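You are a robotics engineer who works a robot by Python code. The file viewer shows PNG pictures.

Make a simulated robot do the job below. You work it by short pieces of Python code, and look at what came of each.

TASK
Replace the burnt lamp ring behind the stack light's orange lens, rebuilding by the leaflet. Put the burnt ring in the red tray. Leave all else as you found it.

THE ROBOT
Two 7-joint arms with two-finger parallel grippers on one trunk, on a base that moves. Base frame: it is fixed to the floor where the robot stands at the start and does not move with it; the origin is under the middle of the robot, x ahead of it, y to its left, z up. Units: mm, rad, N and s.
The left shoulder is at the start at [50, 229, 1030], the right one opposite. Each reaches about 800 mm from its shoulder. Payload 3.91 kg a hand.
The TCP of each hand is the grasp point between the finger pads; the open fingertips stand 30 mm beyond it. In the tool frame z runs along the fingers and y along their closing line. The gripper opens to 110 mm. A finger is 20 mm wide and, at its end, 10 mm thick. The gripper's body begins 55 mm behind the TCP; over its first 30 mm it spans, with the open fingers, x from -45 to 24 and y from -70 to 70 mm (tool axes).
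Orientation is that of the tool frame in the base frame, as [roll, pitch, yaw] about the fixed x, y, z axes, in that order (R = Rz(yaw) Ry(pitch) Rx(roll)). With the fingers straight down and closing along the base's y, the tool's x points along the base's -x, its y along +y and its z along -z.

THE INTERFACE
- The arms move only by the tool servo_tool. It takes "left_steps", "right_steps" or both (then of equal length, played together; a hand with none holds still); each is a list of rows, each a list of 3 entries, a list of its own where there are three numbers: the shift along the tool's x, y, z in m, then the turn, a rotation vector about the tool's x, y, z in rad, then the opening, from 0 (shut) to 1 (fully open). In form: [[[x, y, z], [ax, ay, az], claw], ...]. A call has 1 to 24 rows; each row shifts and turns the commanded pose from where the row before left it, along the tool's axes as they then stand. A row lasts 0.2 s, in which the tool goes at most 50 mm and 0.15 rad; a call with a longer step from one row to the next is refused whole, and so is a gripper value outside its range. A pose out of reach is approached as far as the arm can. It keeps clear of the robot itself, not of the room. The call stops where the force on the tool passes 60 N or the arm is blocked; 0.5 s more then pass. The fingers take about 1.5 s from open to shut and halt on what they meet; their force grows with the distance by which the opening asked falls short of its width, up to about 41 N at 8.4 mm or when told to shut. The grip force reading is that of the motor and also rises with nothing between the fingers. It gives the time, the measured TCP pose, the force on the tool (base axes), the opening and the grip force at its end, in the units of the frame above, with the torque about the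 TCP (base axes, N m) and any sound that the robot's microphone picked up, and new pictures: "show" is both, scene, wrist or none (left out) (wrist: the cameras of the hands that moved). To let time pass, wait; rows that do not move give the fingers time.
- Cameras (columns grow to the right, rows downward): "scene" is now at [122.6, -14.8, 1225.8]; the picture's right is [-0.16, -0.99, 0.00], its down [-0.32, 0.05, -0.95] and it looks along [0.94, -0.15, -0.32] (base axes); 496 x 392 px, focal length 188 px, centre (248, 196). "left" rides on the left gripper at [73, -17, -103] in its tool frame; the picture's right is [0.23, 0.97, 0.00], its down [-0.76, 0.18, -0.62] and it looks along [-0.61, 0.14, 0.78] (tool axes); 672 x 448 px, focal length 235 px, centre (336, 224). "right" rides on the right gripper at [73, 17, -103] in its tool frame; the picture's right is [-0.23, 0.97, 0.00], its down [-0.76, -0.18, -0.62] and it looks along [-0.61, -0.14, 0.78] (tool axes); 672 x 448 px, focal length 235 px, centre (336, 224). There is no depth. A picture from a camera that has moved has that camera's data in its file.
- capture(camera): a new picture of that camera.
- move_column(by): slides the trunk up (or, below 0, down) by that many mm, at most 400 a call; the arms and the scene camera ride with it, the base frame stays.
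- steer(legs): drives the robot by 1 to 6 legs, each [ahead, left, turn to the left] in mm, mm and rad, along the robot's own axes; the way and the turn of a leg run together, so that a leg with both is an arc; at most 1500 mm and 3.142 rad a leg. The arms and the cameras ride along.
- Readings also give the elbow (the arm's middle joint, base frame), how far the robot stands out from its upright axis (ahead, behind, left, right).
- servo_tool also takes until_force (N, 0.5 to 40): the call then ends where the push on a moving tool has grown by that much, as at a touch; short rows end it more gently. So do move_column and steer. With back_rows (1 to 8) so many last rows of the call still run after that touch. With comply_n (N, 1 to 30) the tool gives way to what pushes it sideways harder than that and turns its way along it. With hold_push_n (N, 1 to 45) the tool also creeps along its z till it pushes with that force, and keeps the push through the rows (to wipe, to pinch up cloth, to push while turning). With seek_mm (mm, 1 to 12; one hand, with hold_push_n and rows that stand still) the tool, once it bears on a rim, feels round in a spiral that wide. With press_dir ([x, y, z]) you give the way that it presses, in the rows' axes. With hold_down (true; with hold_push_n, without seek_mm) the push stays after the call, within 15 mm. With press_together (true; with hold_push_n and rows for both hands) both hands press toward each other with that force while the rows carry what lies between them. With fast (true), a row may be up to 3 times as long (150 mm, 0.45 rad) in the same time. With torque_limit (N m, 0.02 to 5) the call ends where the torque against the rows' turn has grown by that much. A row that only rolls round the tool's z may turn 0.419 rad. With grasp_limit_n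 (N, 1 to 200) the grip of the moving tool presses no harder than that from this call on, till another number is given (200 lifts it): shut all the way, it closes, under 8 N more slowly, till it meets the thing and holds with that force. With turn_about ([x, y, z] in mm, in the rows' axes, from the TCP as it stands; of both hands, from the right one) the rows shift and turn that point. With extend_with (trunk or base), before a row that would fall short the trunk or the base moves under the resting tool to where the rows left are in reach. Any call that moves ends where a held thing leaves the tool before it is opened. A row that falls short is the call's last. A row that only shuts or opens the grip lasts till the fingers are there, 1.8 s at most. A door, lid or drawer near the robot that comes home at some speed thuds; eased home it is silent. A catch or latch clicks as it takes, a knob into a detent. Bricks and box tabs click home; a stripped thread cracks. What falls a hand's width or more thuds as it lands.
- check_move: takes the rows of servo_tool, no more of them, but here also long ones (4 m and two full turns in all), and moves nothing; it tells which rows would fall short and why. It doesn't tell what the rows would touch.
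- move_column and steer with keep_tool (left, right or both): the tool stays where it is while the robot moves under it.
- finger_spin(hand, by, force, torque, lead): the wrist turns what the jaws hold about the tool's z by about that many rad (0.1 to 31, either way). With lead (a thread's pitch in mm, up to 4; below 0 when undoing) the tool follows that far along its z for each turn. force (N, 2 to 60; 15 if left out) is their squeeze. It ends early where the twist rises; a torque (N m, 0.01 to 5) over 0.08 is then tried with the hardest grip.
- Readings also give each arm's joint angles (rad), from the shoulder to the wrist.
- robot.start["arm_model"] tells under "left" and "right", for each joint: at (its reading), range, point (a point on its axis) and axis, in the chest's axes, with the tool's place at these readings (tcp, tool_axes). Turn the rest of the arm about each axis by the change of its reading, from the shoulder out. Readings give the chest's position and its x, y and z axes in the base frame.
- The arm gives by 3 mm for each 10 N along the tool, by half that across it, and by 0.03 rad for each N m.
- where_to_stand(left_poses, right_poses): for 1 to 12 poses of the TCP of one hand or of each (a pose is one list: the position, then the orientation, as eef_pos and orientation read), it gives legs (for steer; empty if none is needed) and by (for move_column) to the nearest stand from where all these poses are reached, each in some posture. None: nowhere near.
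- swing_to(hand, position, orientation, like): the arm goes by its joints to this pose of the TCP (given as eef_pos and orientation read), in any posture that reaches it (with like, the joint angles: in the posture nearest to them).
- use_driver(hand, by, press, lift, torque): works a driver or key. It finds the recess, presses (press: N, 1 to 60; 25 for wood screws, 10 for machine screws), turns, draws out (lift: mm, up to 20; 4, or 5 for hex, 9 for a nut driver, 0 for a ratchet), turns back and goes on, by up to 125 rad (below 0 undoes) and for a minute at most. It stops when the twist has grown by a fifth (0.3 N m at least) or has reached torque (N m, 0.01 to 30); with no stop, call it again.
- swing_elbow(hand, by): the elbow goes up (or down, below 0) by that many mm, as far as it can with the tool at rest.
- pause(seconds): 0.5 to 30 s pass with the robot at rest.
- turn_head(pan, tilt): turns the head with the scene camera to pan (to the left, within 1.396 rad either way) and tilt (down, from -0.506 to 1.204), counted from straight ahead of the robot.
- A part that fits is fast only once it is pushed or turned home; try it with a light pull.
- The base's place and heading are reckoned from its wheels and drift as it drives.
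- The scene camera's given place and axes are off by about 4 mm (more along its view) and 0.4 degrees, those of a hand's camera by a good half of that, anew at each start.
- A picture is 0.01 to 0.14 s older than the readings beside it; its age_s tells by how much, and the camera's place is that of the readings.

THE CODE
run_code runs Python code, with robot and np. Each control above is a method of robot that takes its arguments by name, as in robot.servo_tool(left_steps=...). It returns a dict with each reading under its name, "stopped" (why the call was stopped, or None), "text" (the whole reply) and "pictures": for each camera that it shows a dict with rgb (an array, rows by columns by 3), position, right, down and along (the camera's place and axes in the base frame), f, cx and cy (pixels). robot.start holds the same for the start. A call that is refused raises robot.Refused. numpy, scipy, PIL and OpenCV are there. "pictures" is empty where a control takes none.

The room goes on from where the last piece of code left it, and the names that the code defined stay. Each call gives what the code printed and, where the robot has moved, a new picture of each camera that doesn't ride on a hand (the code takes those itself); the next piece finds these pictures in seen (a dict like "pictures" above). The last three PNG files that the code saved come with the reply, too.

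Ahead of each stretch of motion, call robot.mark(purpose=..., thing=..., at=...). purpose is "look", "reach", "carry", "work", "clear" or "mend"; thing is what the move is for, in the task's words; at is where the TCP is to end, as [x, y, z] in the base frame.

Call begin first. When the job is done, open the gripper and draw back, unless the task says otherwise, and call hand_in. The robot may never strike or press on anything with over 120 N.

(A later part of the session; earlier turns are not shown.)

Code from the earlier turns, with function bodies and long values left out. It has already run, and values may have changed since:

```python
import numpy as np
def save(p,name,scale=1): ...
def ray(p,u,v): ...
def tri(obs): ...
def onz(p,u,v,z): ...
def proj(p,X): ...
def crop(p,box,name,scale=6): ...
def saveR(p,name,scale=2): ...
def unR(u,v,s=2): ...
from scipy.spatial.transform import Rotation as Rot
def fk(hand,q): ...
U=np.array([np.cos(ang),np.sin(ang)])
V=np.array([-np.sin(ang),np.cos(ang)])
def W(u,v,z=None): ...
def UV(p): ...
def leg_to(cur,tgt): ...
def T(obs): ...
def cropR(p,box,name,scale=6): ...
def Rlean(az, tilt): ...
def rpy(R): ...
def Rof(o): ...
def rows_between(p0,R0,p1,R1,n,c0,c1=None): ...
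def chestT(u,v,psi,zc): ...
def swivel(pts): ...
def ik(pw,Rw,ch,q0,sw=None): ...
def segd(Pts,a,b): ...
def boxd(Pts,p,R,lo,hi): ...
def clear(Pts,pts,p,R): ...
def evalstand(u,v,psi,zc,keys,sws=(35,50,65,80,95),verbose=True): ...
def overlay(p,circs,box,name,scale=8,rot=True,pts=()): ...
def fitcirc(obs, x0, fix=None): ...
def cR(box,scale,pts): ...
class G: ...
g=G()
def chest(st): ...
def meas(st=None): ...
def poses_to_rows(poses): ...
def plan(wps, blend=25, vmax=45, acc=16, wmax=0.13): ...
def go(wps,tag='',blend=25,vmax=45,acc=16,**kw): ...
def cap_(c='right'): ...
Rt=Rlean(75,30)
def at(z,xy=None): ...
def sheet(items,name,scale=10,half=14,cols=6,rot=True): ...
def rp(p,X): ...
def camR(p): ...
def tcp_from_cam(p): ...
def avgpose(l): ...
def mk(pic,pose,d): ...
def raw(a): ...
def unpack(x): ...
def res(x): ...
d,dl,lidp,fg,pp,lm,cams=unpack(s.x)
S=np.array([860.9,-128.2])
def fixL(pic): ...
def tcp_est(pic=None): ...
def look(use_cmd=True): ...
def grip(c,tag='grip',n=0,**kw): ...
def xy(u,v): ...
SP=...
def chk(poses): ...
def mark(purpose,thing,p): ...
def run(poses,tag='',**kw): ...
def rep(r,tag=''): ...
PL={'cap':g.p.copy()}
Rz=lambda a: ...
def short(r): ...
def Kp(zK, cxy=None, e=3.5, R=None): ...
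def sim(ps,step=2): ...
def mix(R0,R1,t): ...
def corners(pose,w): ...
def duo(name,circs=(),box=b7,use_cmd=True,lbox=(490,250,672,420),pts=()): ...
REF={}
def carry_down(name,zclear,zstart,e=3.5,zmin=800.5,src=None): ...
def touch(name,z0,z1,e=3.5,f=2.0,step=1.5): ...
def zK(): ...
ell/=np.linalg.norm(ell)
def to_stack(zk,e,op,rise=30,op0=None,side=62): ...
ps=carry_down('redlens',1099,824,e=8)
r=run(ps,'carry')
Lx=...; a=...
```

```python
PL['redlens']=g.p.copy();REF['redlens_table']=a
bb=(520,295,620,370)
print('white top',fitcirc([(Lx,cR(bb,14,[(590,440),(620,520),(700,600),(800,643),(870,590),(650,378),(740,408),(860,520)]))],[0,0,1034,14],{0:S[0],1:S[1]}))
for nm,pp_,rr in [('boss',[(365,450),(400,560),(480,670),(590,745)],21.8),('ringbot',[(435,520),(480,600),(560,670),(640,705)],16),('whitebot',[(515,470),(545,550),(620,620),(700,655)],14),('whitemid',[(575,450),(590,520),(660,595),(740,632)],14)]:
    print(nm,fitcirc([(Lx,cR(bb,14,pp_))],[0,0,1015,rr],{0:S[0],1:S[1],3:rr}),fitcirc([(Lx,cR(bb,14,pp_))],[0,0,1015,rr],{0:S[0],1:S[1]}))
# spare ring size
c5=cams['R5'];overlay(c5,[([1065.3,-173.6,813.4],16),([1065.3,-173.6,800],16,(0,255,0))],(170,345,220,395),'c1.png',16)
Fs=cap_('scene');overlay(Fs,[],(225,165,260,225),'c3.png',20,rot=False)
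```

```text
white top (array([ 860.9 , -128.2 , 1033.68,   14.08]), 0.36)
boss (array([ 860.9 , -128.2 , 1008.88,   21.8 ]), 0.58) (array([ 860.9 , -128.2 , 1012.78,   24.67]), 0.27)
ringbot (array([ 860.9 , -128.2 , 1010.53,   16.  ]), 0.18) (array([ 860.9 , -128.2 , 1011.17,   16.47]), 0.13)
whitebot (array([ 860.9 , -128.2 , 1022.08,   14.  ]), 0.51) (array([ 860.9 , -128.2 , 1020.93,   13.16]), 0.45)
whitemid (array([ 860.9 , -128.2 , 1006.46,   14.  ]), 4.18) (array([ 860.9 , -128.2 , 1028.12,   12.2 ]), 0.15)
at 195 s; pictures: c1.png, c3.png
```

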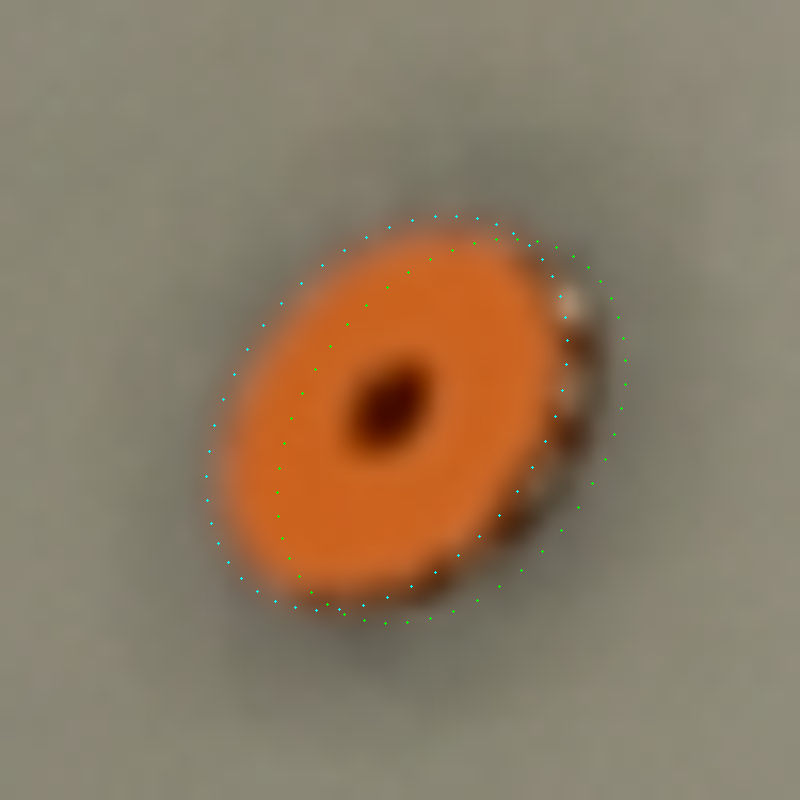

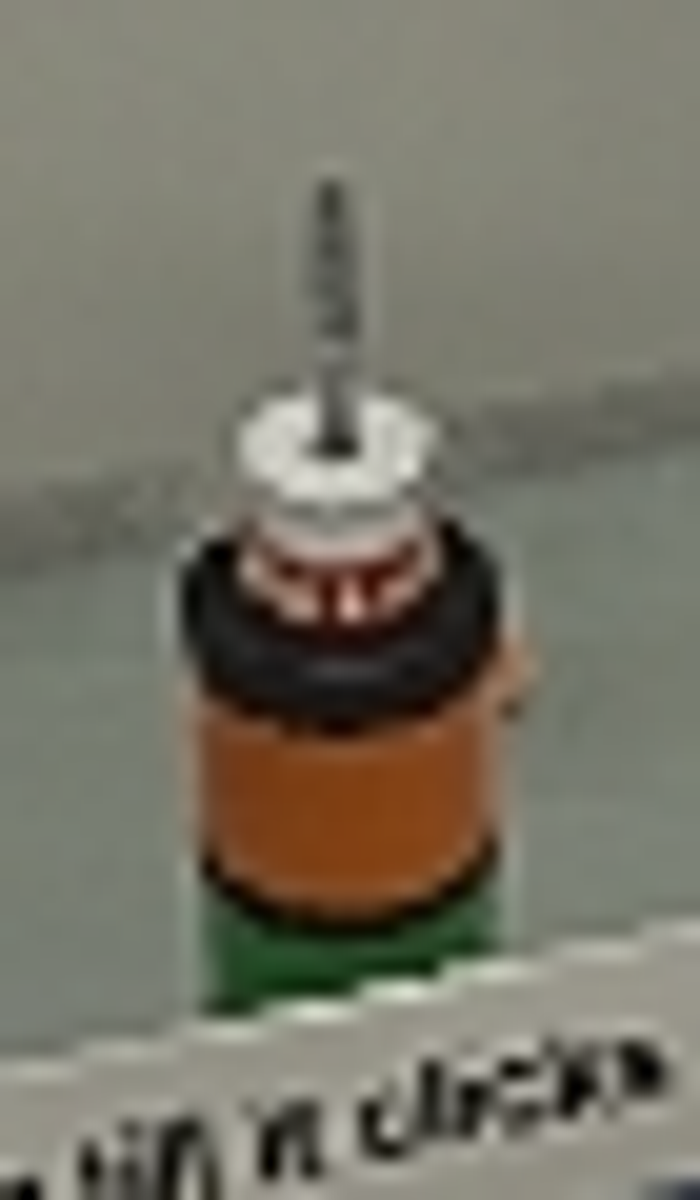

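```python
def sync(w=0.8,rot=0.0):
    pm,Rm=avgpose([meas(),tcp_from_cam(cap_())])
    d=pm-g.p;g.p=g.p+w*d
    if rot: g.R=mix(g.R,Rm,rot)
    print('sync',d.round(2))
def rodtip(a,guess=None,z=1080):
    # bright flat tip of the rod near its predicted place: centroid in raw pixels and world xy
    c=proj(a,at(z) if guess is None else guess);im=np.asarray(a['rgb']).astype(float).mean(2)
    dist=np.linalg.norm(at(z)-a['position']);rp_=2.2*235/dist
    best=None;yy,xx=np.mgrid[0:448,0:672]
    u0,v0=int(c[0]),int(c[1]);h=int(rp_*2.2+8);sub=im[v0-h:v0+h,u0-h:u0+h];X=xx[v0-h:v0+h,u0-h:u0+h]+.5;Y=yy[v0-h:v0+h,u0-h:u0+h]+.5
    for du in np.arange(-6,6.01,.2):
        for dv in np.arange(-6,6.01,.2):
            rr=np.hypot(X-c[0]-du,Y-c[1]-dv);wi=np.clip(rp_-rr,0,1);wo=np.clip(1-abs(rr-rp_*1.22)/(0.22*rp_+.3),0,1)
            sc=(sub*wi).sum()/wi.sum()-(sub*wo).sum()/wo.sum()
            if best is None or sc>best[0]:best=(sc,c[0]+du,c[1]+dv)
    o,dd=ray(a,best[1],best[2]);return (o+dd*(z-o[2])/dd[2])[:2],best
def to_pre(zk,e,op,rise=30,op0=None,side=62,dz=8):
    p0=g.p+[0,0,rise]
    pre=Kp(zk+24,S+side*ell[:2],e)
    wps=[(p0,Rt,op0 or g.c)]
    if UV(g.p)[0]<300: wps.append((0.5*(p0+pre)+np.r_[-20*V+10*U,0],Rt,op))
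    wps+=[(pre,Rt,op),(Kp(zk+dz,S,e),Rt,op,30)]
    return plan(wps,blend=[15]+[40]*(len(wps)-3)+[25])
mark('clear','red lens',g.p+[0,0,40])
grip(62,'open')
g.R=Rot.from_rotvec([0.001,0.005,0.002]).as_matrix()@g.R
mark('reach','white spacer of the red tier',Kp(1024,S,5))
ps=to_pre(1024,5,44,rise=45);sim(ps,3);chk(ps)
r=run(ps,'to spacer');sync()
a=duo('c2.png',[(at(1080),2.2,(255,255,0)),(at(1034),14,(0,255,0))])
print(rodtip(a),S)
```

```text
open t 195.8  | p [ 704.4 -268.3  843.4] err [-1.9  0.6 -0.3] rot [1. 6. 1.] w 62.0 gf 0.0 F [0.3, 0.5, -0.5] T [-0.02, -0.01, 0.01] 
     q [0.848, 1.515, -1.618, 2.047, -1.583, 0.478, -0.744] el [  -4.5 -123.5 1195.1] zc 1222.1
     > right_mean force: [0.05, -0.3, -0.34]
[176.3 146.1 854.5] [ 0.86  1.54 -1.61  2.07 -1.57  0.5  -0.75] sw 65 leaf 47 axis 144
[229.1 148.  946.3] [ 1.04  1.57 -1.43  2.07 -1.39  0.81 -0.75] sw 78 leaf 46 axis 105
[ 308.3  177.9 1047.3] [ 1.29  1.36 -1.28  1.87 -1.32  1.17 -0.64] sw 93 leaf 68 axis 100
[ 343.9  242.  1065.7] [ 1.37  1.13 -1.29  1.75 -1.39  1.22 -0.51] sw 97 leaf 67 axis 51
[ 346.6  252.1 1063. ] [ 1.37  1.1  -1.3   1.74 -1.41  1.21 -0.49] sw 97 leaf 64 axis 43
check 11 every row is in reach
to spacer t 198.4  | p [ 856.  -139.6 1058.7] err [-3.6 -0.1 -4.3] rot [-2. -1.  1.] w 43.7 gf 0.0 F [0.3, 0.2, -0.5] T [0.02, 0.02, 0.01] 
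     q [1.347, 1.1, -1.265, 1.752, -1.419, 1.225, -0.478] el [ 109.5  -53.1 1186. ] zc 1219.3
sync [-3.13 -0.13 -3.38]
(array([ 860.54575564, -127.90684871]), (np.float64(88.66590317345086), np.float64(336.2717161326777), np.float64(192.0118576117406))) [ 860.9 -128.2]
at 198 s; pictures: scene, c2.png
```

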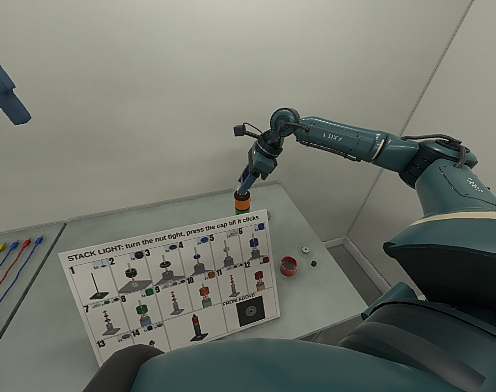

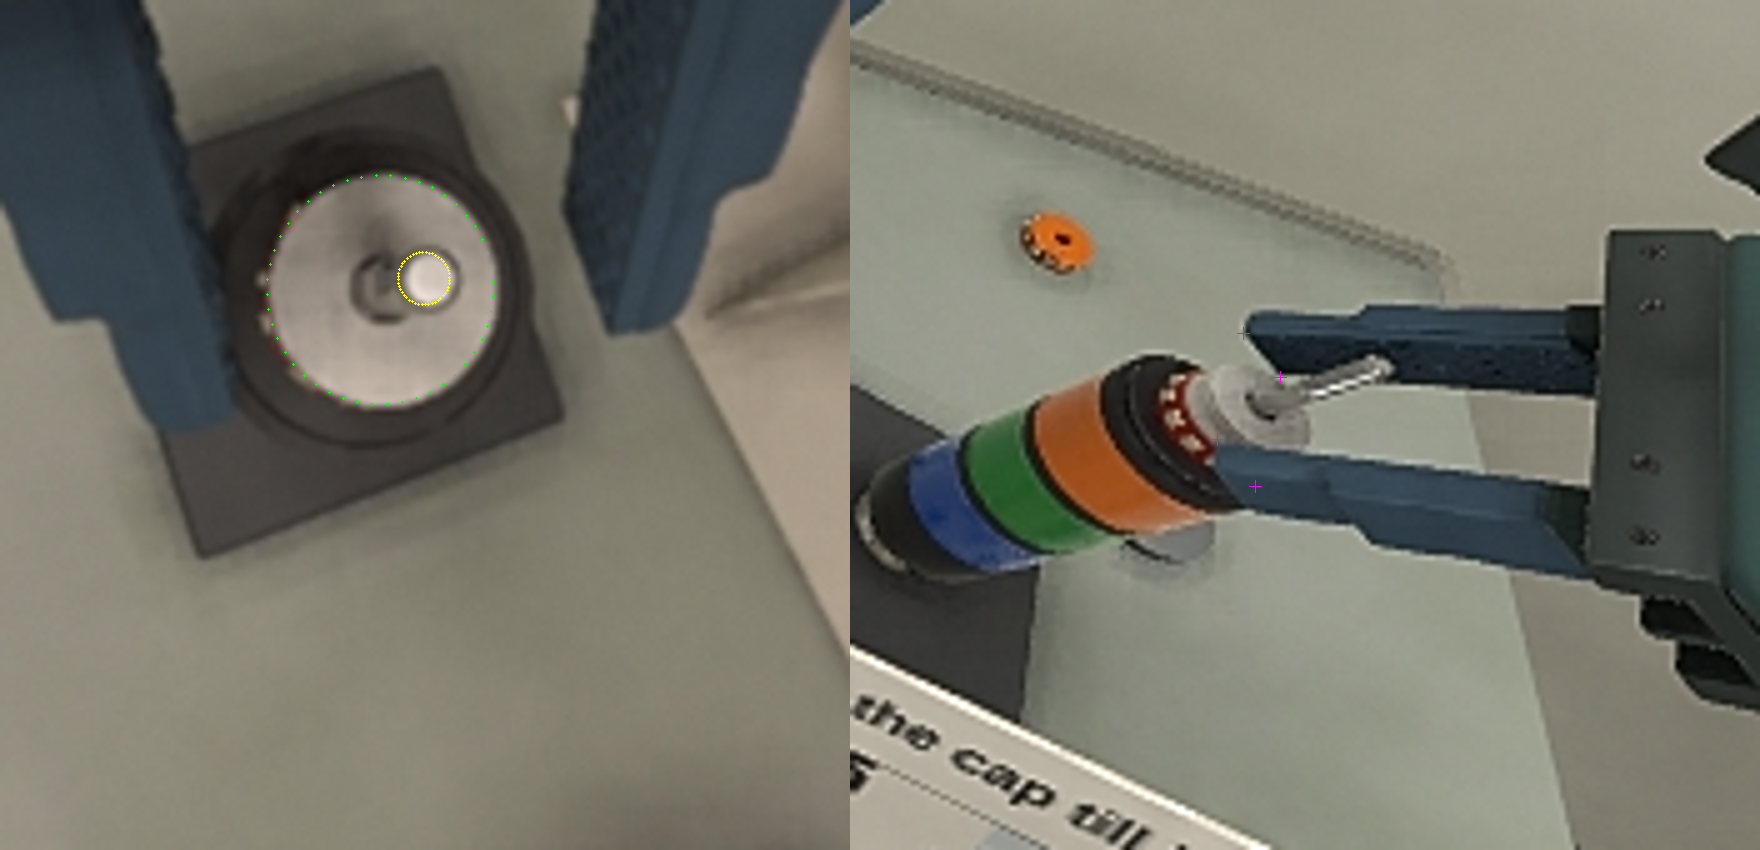

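```python
def vsync(a):
    t,b=rodtip(a);p=a['pose'][0].copy();p[:2]+=S-t
    print('vsync',(p-g.p).round(2),'score',round(b[0]));
    if b[0]>12 and np.linalg.norm(S-t)<3: g.p=p
def err(): return (avgpose([meas(),tcp_from_cam(cap_())])[0]-g.p).round(1)
vsync(a)
go([(Kp(1024,S,5),Rt,38)],'down',vmax=8);print(err())
grip(0,n=1,grasp_limit_n=15)
REF['w1']=duo('c1.png',[(at(1080),2.2,(255,255,0)),(at(1034),14,(0,255,0))]);REF['w1']['cmd']=g.p.copy();REF['w1']['dz']=err()[2]
print(rodtip(REF['w1']))
mark('carry','white spacer of the red tier',Kp(803,SP['w1'],5))
r=go([(Kp(1045,S,5),Rt,0)],'lift',vmax=10,until_force=6)
duo('c2.png');
```

```text
vsync [-0.06 -0.31 -0.45] score 89
down t 199.2  | p [ 861.5 -139.8 1055.4] err [ 1.9 -0.3  0.4] rot [-2.  1.  2.] w 37.7 gf 0.0 F [-0.7, 0.0, -0.3] T [0.02, -0.03, 0.01] 
     q [1.333, 1.094, -1.279, 1.733, -1.422, 1.203, -0.499] el [ 110.4  -48.4 1191.8] zc 1223.9
[ 1.7 -0.8  0.3]
grip t 200.8  | p [ 859.8 -138.3 1055.5] err [0.2 1.2 0.5] rot [-2.  3.  2.] w 27.0 gf 12.7 F [-2.8, 0.3, 0.3] T [0.02, 0.11, 0.04] 
     q [1.333, 1.094, -1.279, 1.737, -1.424, 1.204, -0.494] el [ 110.4  -48.4 1191.8] zc 1223.9
     > right_mean force: [-1.1, 0.08, 0.05]
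(array([ 860.45055392, -127.19925175]), (np.float64(99.24052626828929), np.float64(327.32388760562316), np.float64(193.72638286012338)))
lift t 202.3  | p [ 860.1 -139.  1077.2] err [0.5 0.5 1.2] rot [-3. -2.  2.] w 27.0 gf 12.3 F [0.0, 0.0, -1.0] T [-0.01, 0.01, 0.02] 
     q [1.37, 1.093, -1.257, 1.74, -1.41, 1.251, -0.476] el [ 111.6  -48.5 1195.7] zc 1223.9
at 202 s; pictures: scene, c1.png, c2.png
```

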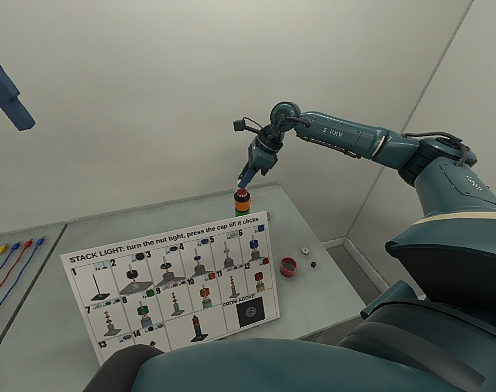

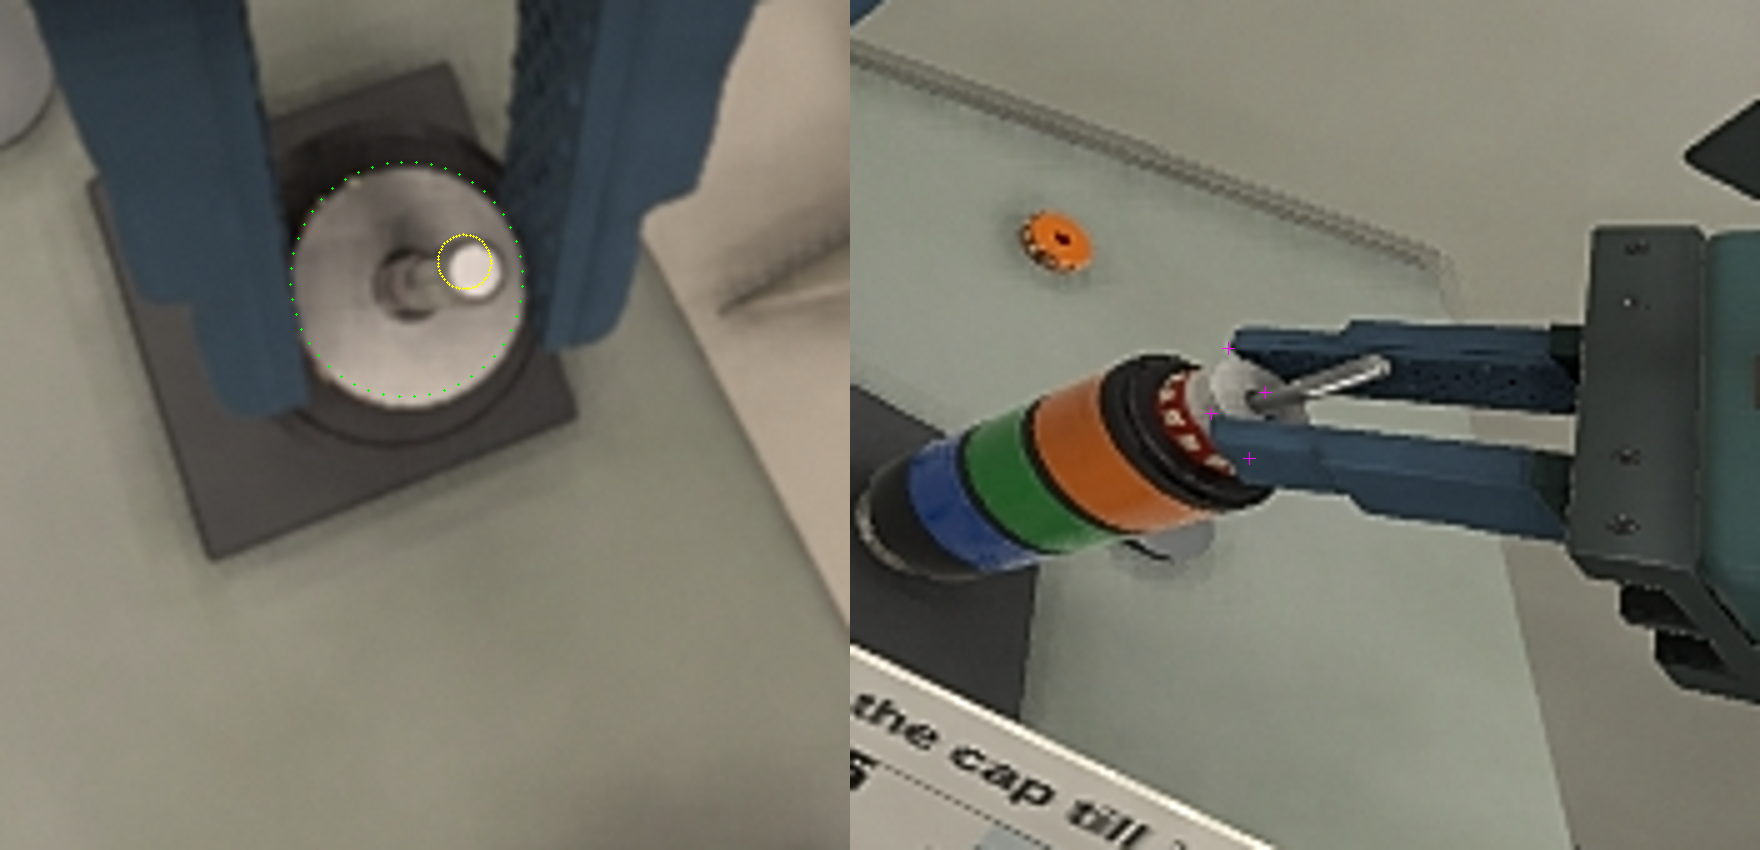

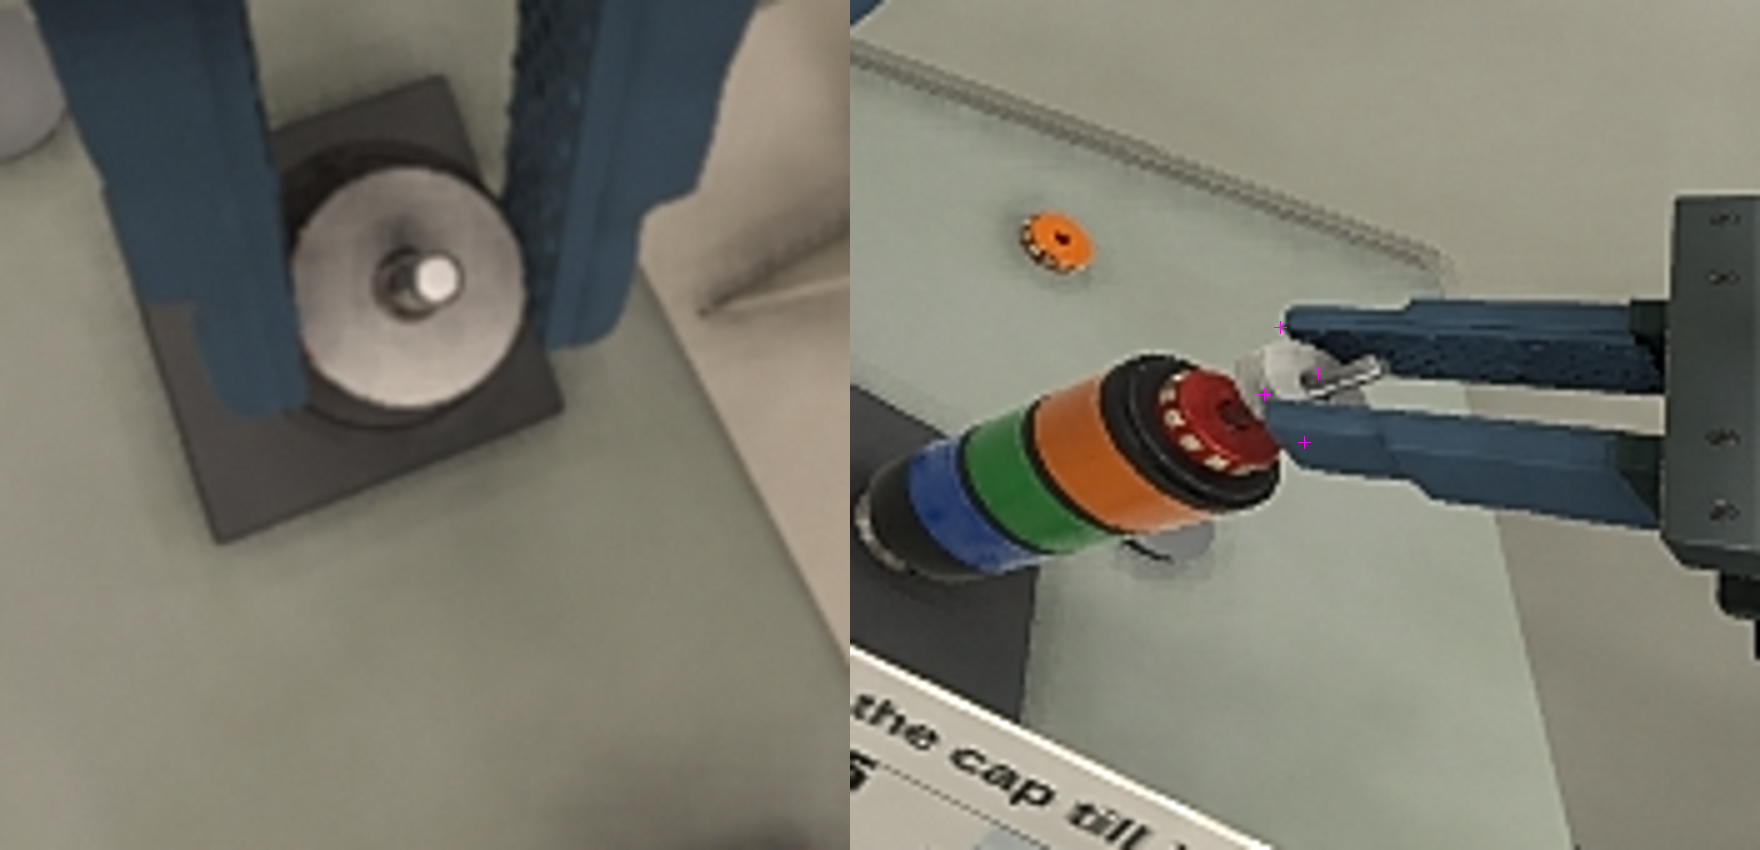

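```python
ps=carry_down('w1',1092,814,e=5);chk(ps)
r=run(ps,'carry')
if not r['stopped']:
    r=touch('w1',814,797,e=5);print('zK',zK())
    REF['w1_table']=a=duo('c1.png',[(at(813,SP['w1']),14)]);PL['w1']=g.p.copy()
if r['stopped'] and 'as much as was asked' in r['stopped']:
    mark('clear','white spacer of the red tier',g.p+[0,0,30])
    grip(40,'open')
    REF['w1_free']=look()
    mark('reach','red lamp ring',Kp(1011.5,S,5))
    ps=to_pre(1011.5,5,46,rise=30,dz=10);sim(ps,3);chk(ps)
    r=run(ps,'to ring');sync()
    a=duo('c2.png',[(at(1080),2.2,(255,255,0)),(at(1021),15,(0,255,0))]);vsync(a)
```

```text
check 14 every row is in reach
carry t 205.7  | p [ 817.5 -333.4  850.8] err [-2.2  0.9  5.8] rot [-2.  3. -1.] w 26.9 gf 12.3 F [-0.5, 0.1, 0.6] T [0.04, 0.0, -0.01] 
     q [0.871, 1.407, -1.471, 1.567, -1.079, 0.735, -1.304] el [  18.9 -109.7 1183.9] zc 1228.2
touch t 208.7 STOP: stopped in row 11 (right hand): the force on the tool changed by as much as was asked; the commanded pose now lies on the row's line, as far along as the tool got | p [ 819.8 -333.2  831.9] err [ 0.1  1.1 -0.4] rot [-2.  3. -1.] w 26.9 gf 12.6 F [-1.4, 0.0, 0.5] T [0.0, -0.01, -0.01] 
     q [0.841, 1.368, -1.475, 1.518, -1.058, 0.712, -1.342] el [  26.5 -101.9 1173.9] zc 1228.2
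zK 801.342318356083
open t 209.3  | p [ 819.7 -333.2  831.9] err [-0.   1.1 -0.4] rot [-2.  3. -1.] w 40.0 gf 0.1 F [-0.2, -0.1, 0.3] T [0.0, -0.01, -0.03] 
     q [0.841, 1.368, -1.475, 1.518, -1.058, 0.712, -1.342] el [  26.5 -101.9 1173.9] zc 1228.2
     > right_mean force: [0.22, 0.01, 0.1]
[279.1  65.  842.4] [ 0.85  1.39 -1.47  1.54 -1.06  0.72 -1.33] sw 68 leaf 136 axis 164
[305.4  97.4 937.6] [ 1.03  1.43 -1.37  1.68 -1.21  0.93 -1.05] sw 80 leaf 128 axis 126
[ 326.5  170.2 1039.6] [ 1.26  1.32 -1.28  1.78 -1.32  1.16 -0.71] sw 93 leaf 79 axis 95
[ 344.1  242.6 1054.7] [ 1.33  1.13 -1.29  1.75 -1.41  1.19 -0.52] sw 97 leaf 63 axis 41
[ 346.6  252.1 1052.5] [ 1.33  1.1  -1.3   1.74 -1.42  1.18 -0.5 ] sw 97 leaf 61 axis 34
check 11 every row is in reach
to ring t 212.0  | p [ 861.8 -137.9 1052.1] err [ 2.2  1.6 -0.4] rot [ 2. -1. -5.] w 45.8 gf 0.0 F [-0.2, -0.6, -0.5] T [0.03, -0.02, -0.01] 
     q [1.323, 1.091, -1.279, 1.733, -1.431, 1.189, -0.494] el [ 111.3  -50.2 1193. ] zc 1226.7
sync [ 2.28  1.67 -0.43]
vsync [ 0.66 -0.98 -0.06] score 111
at 212 s; pictures: scene, c1.png, c2.png
```

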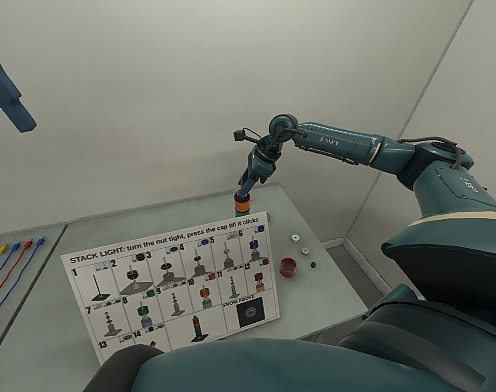

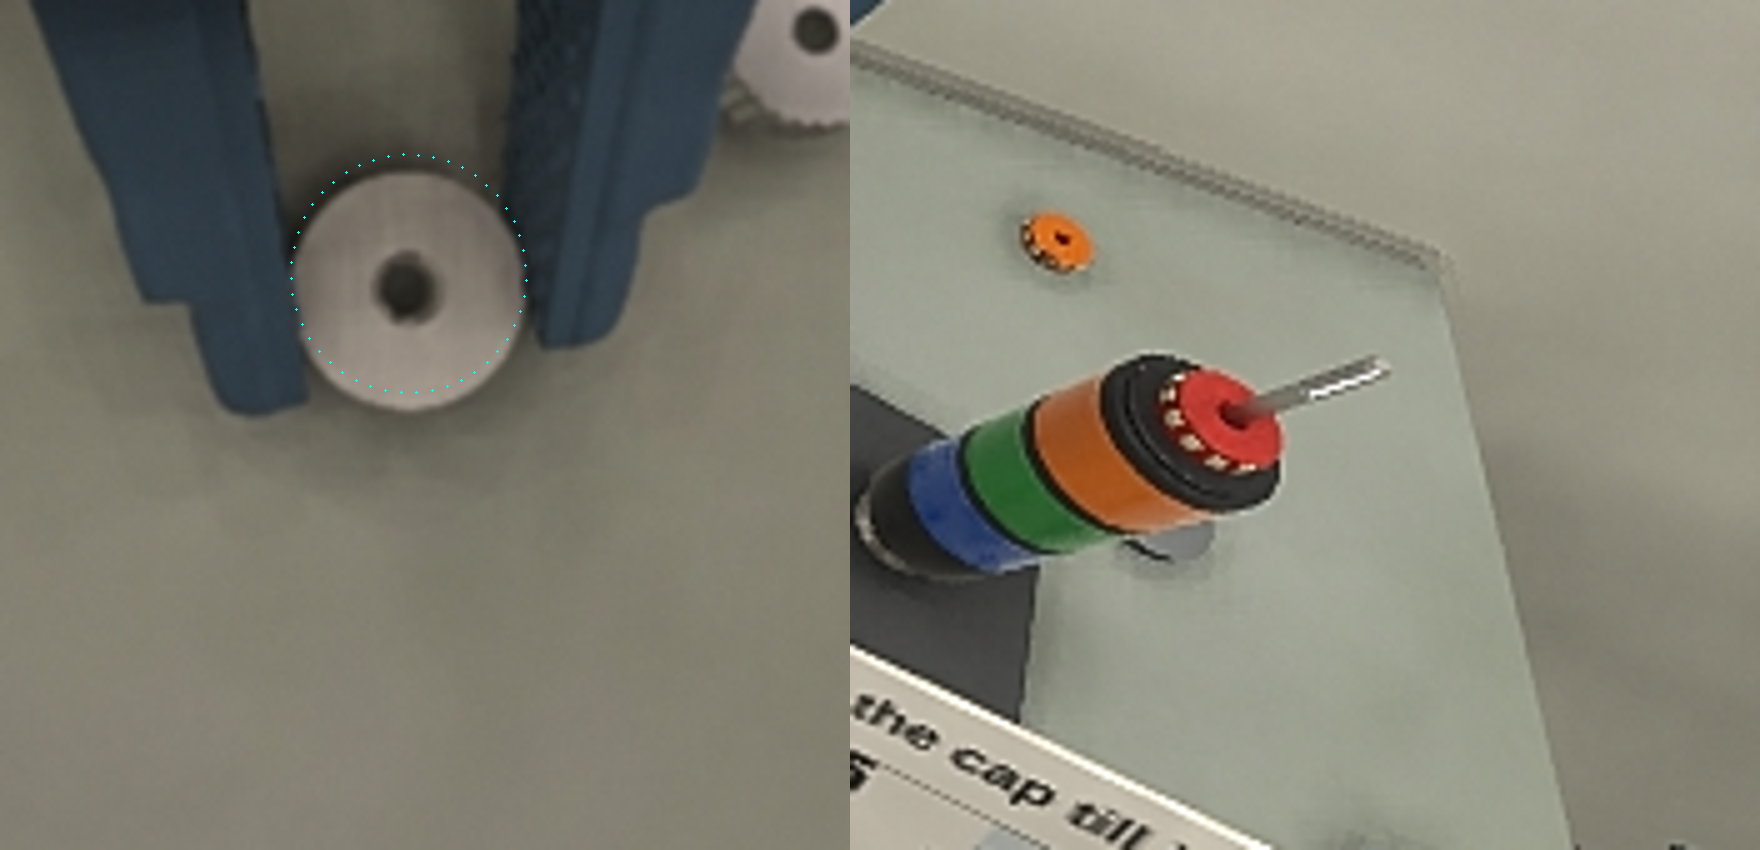

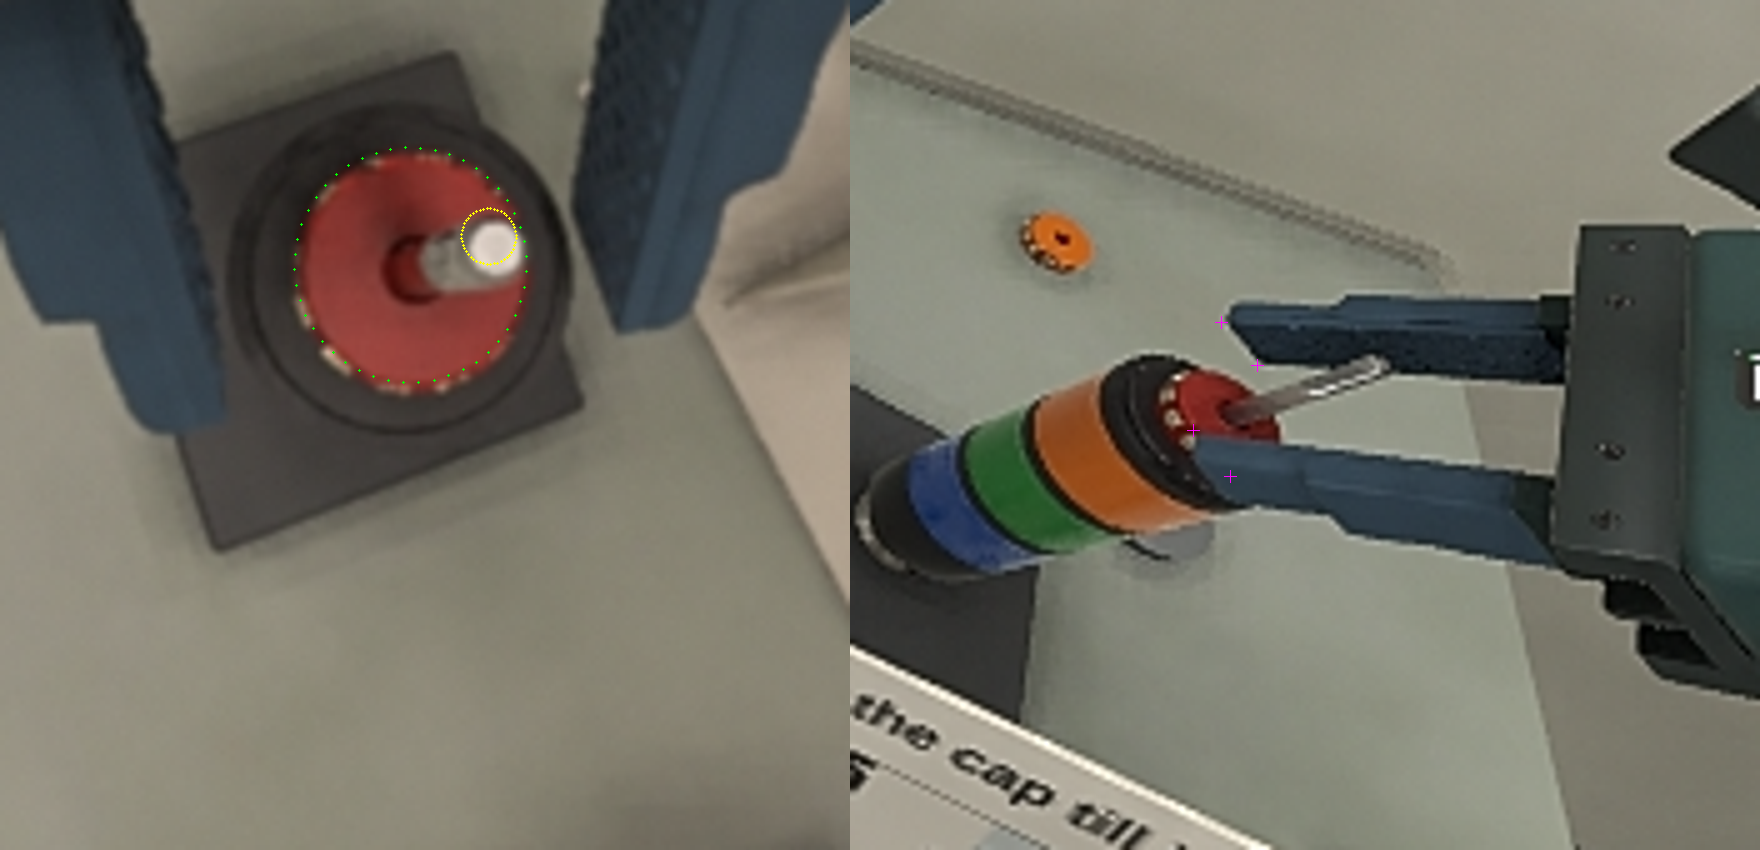

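```python
def take(name,label,zk,e,op,circ,lift=20,lim=15):
    go([(Kp(zk,S,e),Rt,op)],'down',vmax=8);er=err();print('err',er)
    if abs(er[2])>1.6:
        g.p=g.p+[0,0,er[2]*0.9];go([(Kp(zk,S,e),Rt,op)],'trim',vmax=5);print('err',err())
    grip(0,n=1,grasp_limit_n=lim)
    REF[name]=duo('c1.png',[(at(1080),2.2,(255,255,0))]+circ);REF[name]['cmd']=g.p.copy();REF[name]['dz']=err()[2];REF[name]['zk']=zk
    mark('carry',label,Kp(802,SP[name],e))
    return go([(g.p+[0,0,lift],Rt,0)],'lift',vmax=10,until_force=6)
r=take('redring','red lamp ring',1011.5,5,40,[(at(1021),15,(0,255,0))])
duo('c2.png');
```

```text
down t 212.7  | p [ 858.3 -137.5 1043.7] err [-1.3  2.   1.2] rot [ 2. -1. -5.] w 40.3 gf 0.1 F [-0.8, 0.1, -0.6] T [0.0, -0.02, -0.02] 
     q [1.304, 1.098, -1.285, 1.745, -1.442, 1.168, -0.492] el [ 107.4  -48.5 1188.8] zc 1226.7
err [-1.1  1.1  1.5]
grip t 214.3  | p [ 858.5 -137.2 1043.7] err [-1.1  2.3  1.2] rot [ 2. -2. -6.] w 28.8 gf 11.8 F [0.5, -0.8, 0.1] T [-0.02, -0.01, -0.03] 
     q [1.304, 1.098, -1.285, 1.745, -1.442, 1.168, -0.492] el [ 107.4  -48.5 1188.8] zc 1226.7
     > right_mean force: [0.07, 0.0, 0.13]
lift t 215.5  | p [ 859.2 -138.7 1064. ] err [-0.4  0.8  1.5] rot [ 2. -2. -6.] w 28.8 gf 12.4 F [1.3, 0.1, 0.1] T [0.01, -0.03, -0.03] 
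     q [1.337, 1.098, -1.264, 1.747, -1.424, 1.211, -0.48] el [ 110.2  -52.  1197.3] zc 1226.7
at 216 s; pictures: scene, c1.png, c2.png
```

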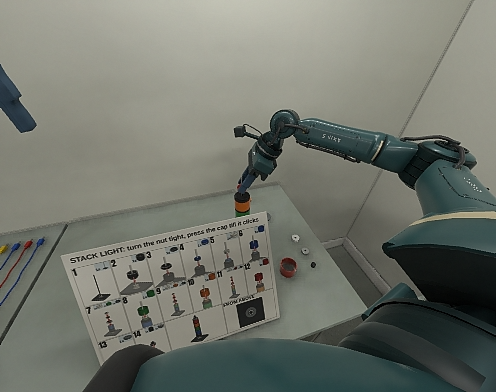

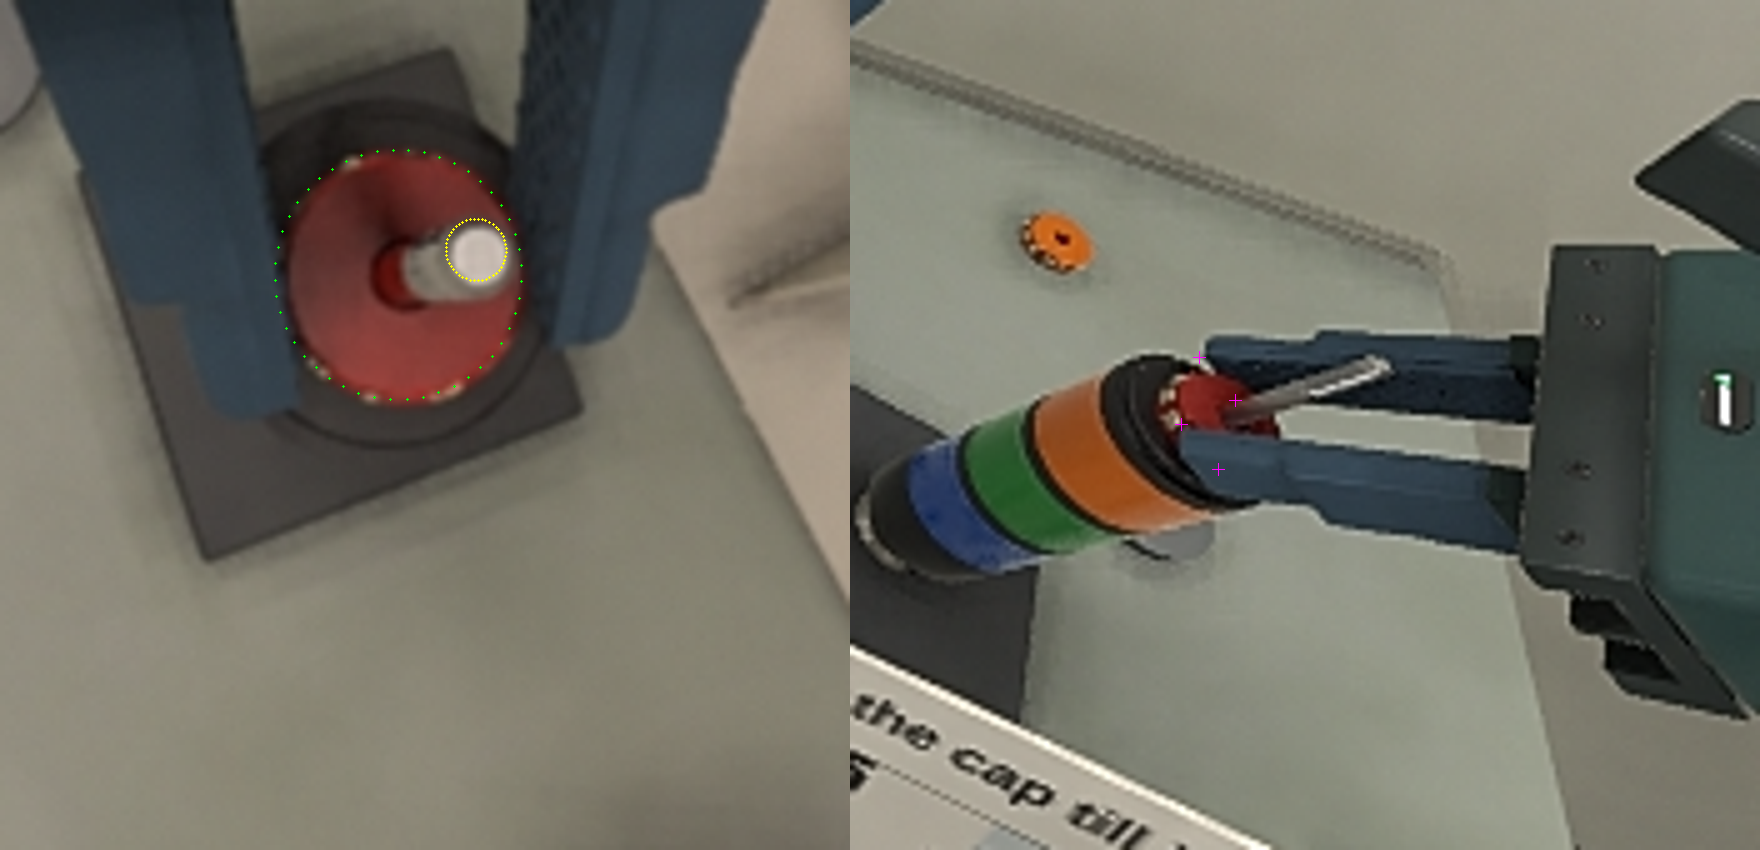

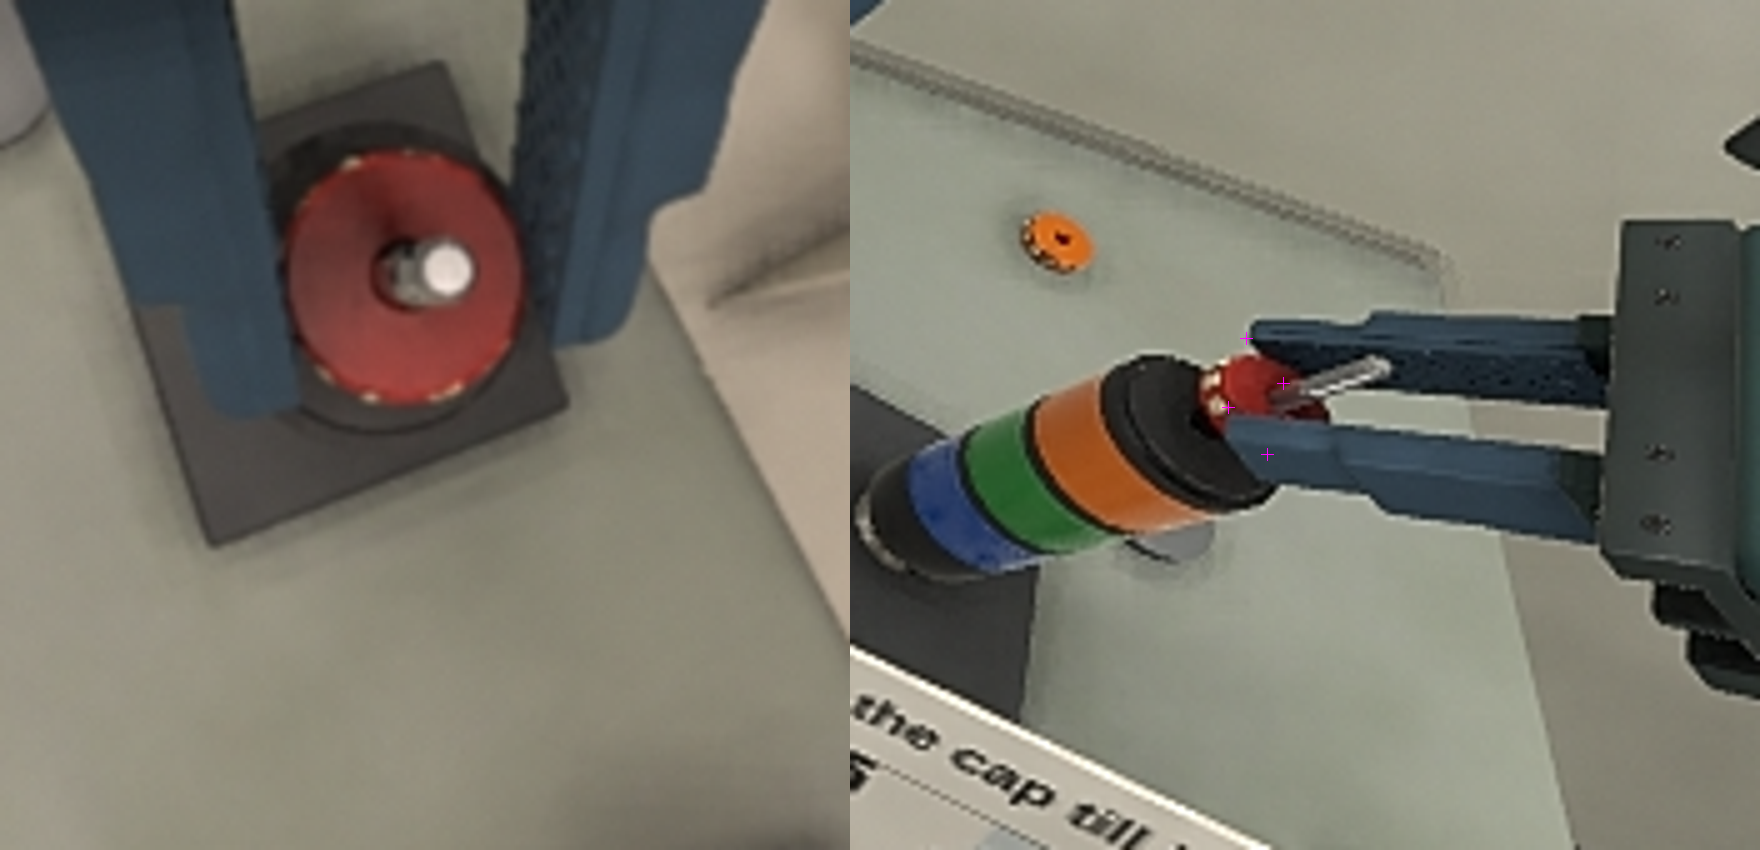

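```python
def put(name,label,zclear,ztouch,e,op,circ):
    ps=carry_down(name,zclear,ztouch+11,e=e);chk(ps)
    r=run(ps,'carry')
    if r['stopped']: return False
    dz=err()[2];g.p=g.p+[0,0,dz*0.9];z0=zK()
    zs=[z0-(z0-ztouch-4)*t for t in (0.5,1)] if z0>ztouch+6 else []
    z1=zs[-1] if zs else z0
    zs+=list(np.arange(z1-1.5,ztouch-9,-1.5))
    r=run([(Kp(z,SP[name],e),Rt,0) for z in zs],'touch',until_force=2.0);print('zK',zK())
    REF[name+'_table']=duo('c1.png',circ);PL[name]=g.p.copy()
    if not(r['stopped'] and 'as much as was asked' in r['stopped']) or abs(zK()-ztouch)>4.5: return False
    mark('clear',label,g.p+[0,0,30]);grip(op,'open');REF[name+'_free']=look();return True
if put('redring','red lamp ring',1094,802,5,42,[(at(810,SP['redring']),15)]):
    mark('reach','dark disc',Kp(999.5,S,3.5))
    ps=to_pre(999.5,3.5,66,rise=30,dz=10);chk(ps)
    r=run(ps,'to disc');sync()
    a=duo('c2.png',[(at(1080),2.2,(255,255,0)),(at(1005),25,(0,255,0)),(at(1009),21.8,(0,255,0))]);vsync(a)
```

```text
check 14 every row is in reach
carry t 218.8  | p [ 876.5 -321.3  844. ] err [-2.3  2.4  0. ] rot [-4. -4. -2.] w 28.7 gf 12.2 F [0.0, -0.8, 0.2] T [-0.02, 0.02, -0.02] 
     q [0.922, 1.241, -1.428, 1.319, -1.072, 0.85, -1.344] el [  58.1  -82.8 1156.5] zc 1226.5
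touch t 220.6 STOP: stopped in row 7 (right hand): the force on the tool changed by as much as was asked; the commanded pose now lies on the row's line, as far along as the tool got | p [ 877.5 -323.1  834.6] err [-1.3  0.6 -0. ] rot [-3. -3. -2.] w 28.7 gf 12.5 F [0.0, -0.3, 0.3] T [-0.03, 0.02, 0.01] 
     q [0.901, 1.218, -1.422, 1.285, -1.059, 0.843, -1.37] el [  59.4  -82.6 1149.2] zc 1226.6
zK 803.6357274130143
open t 221.2  | p [ 877.7 -322.6  834.2] err [-1.1  1.1 -0.4] rot [ 0. -2. -0.] w 41.6 gf 0.0 F [0.4, -0.7, 0.1] T [-0.02, -0.01, 0.0] 
     q [0.901, 1.218, -1.421, 1.283, -1.056, 0.845, -1.374] el [  59.9  -79.9 1151.5] zc 1226.6
     > right_mean force: [0.16, -0.18, 0.1]
check 10 every row is in reach
to disc t 223.6  | p [ 853.9 -137.9 1040. ] err [-5.9  0.1 -0.5] rot [-3. -2. -4.] w 65.7 gf 0.0 F [-0.1, 0.0, -1.0] T [0.02, -0.02, 0.04] 
     q [1.339, 1.107, -1.337, 1.761, -1.435, 1.145, -0.483] el [ 107.8  -53.  1192.7] zc 1224.5
sync [-4.7  -0.06 -0.67]
vsync [-0.73 -0.55 -0.09] score 84
at 224 s; pictures: scene, c1.png, c2.png
```

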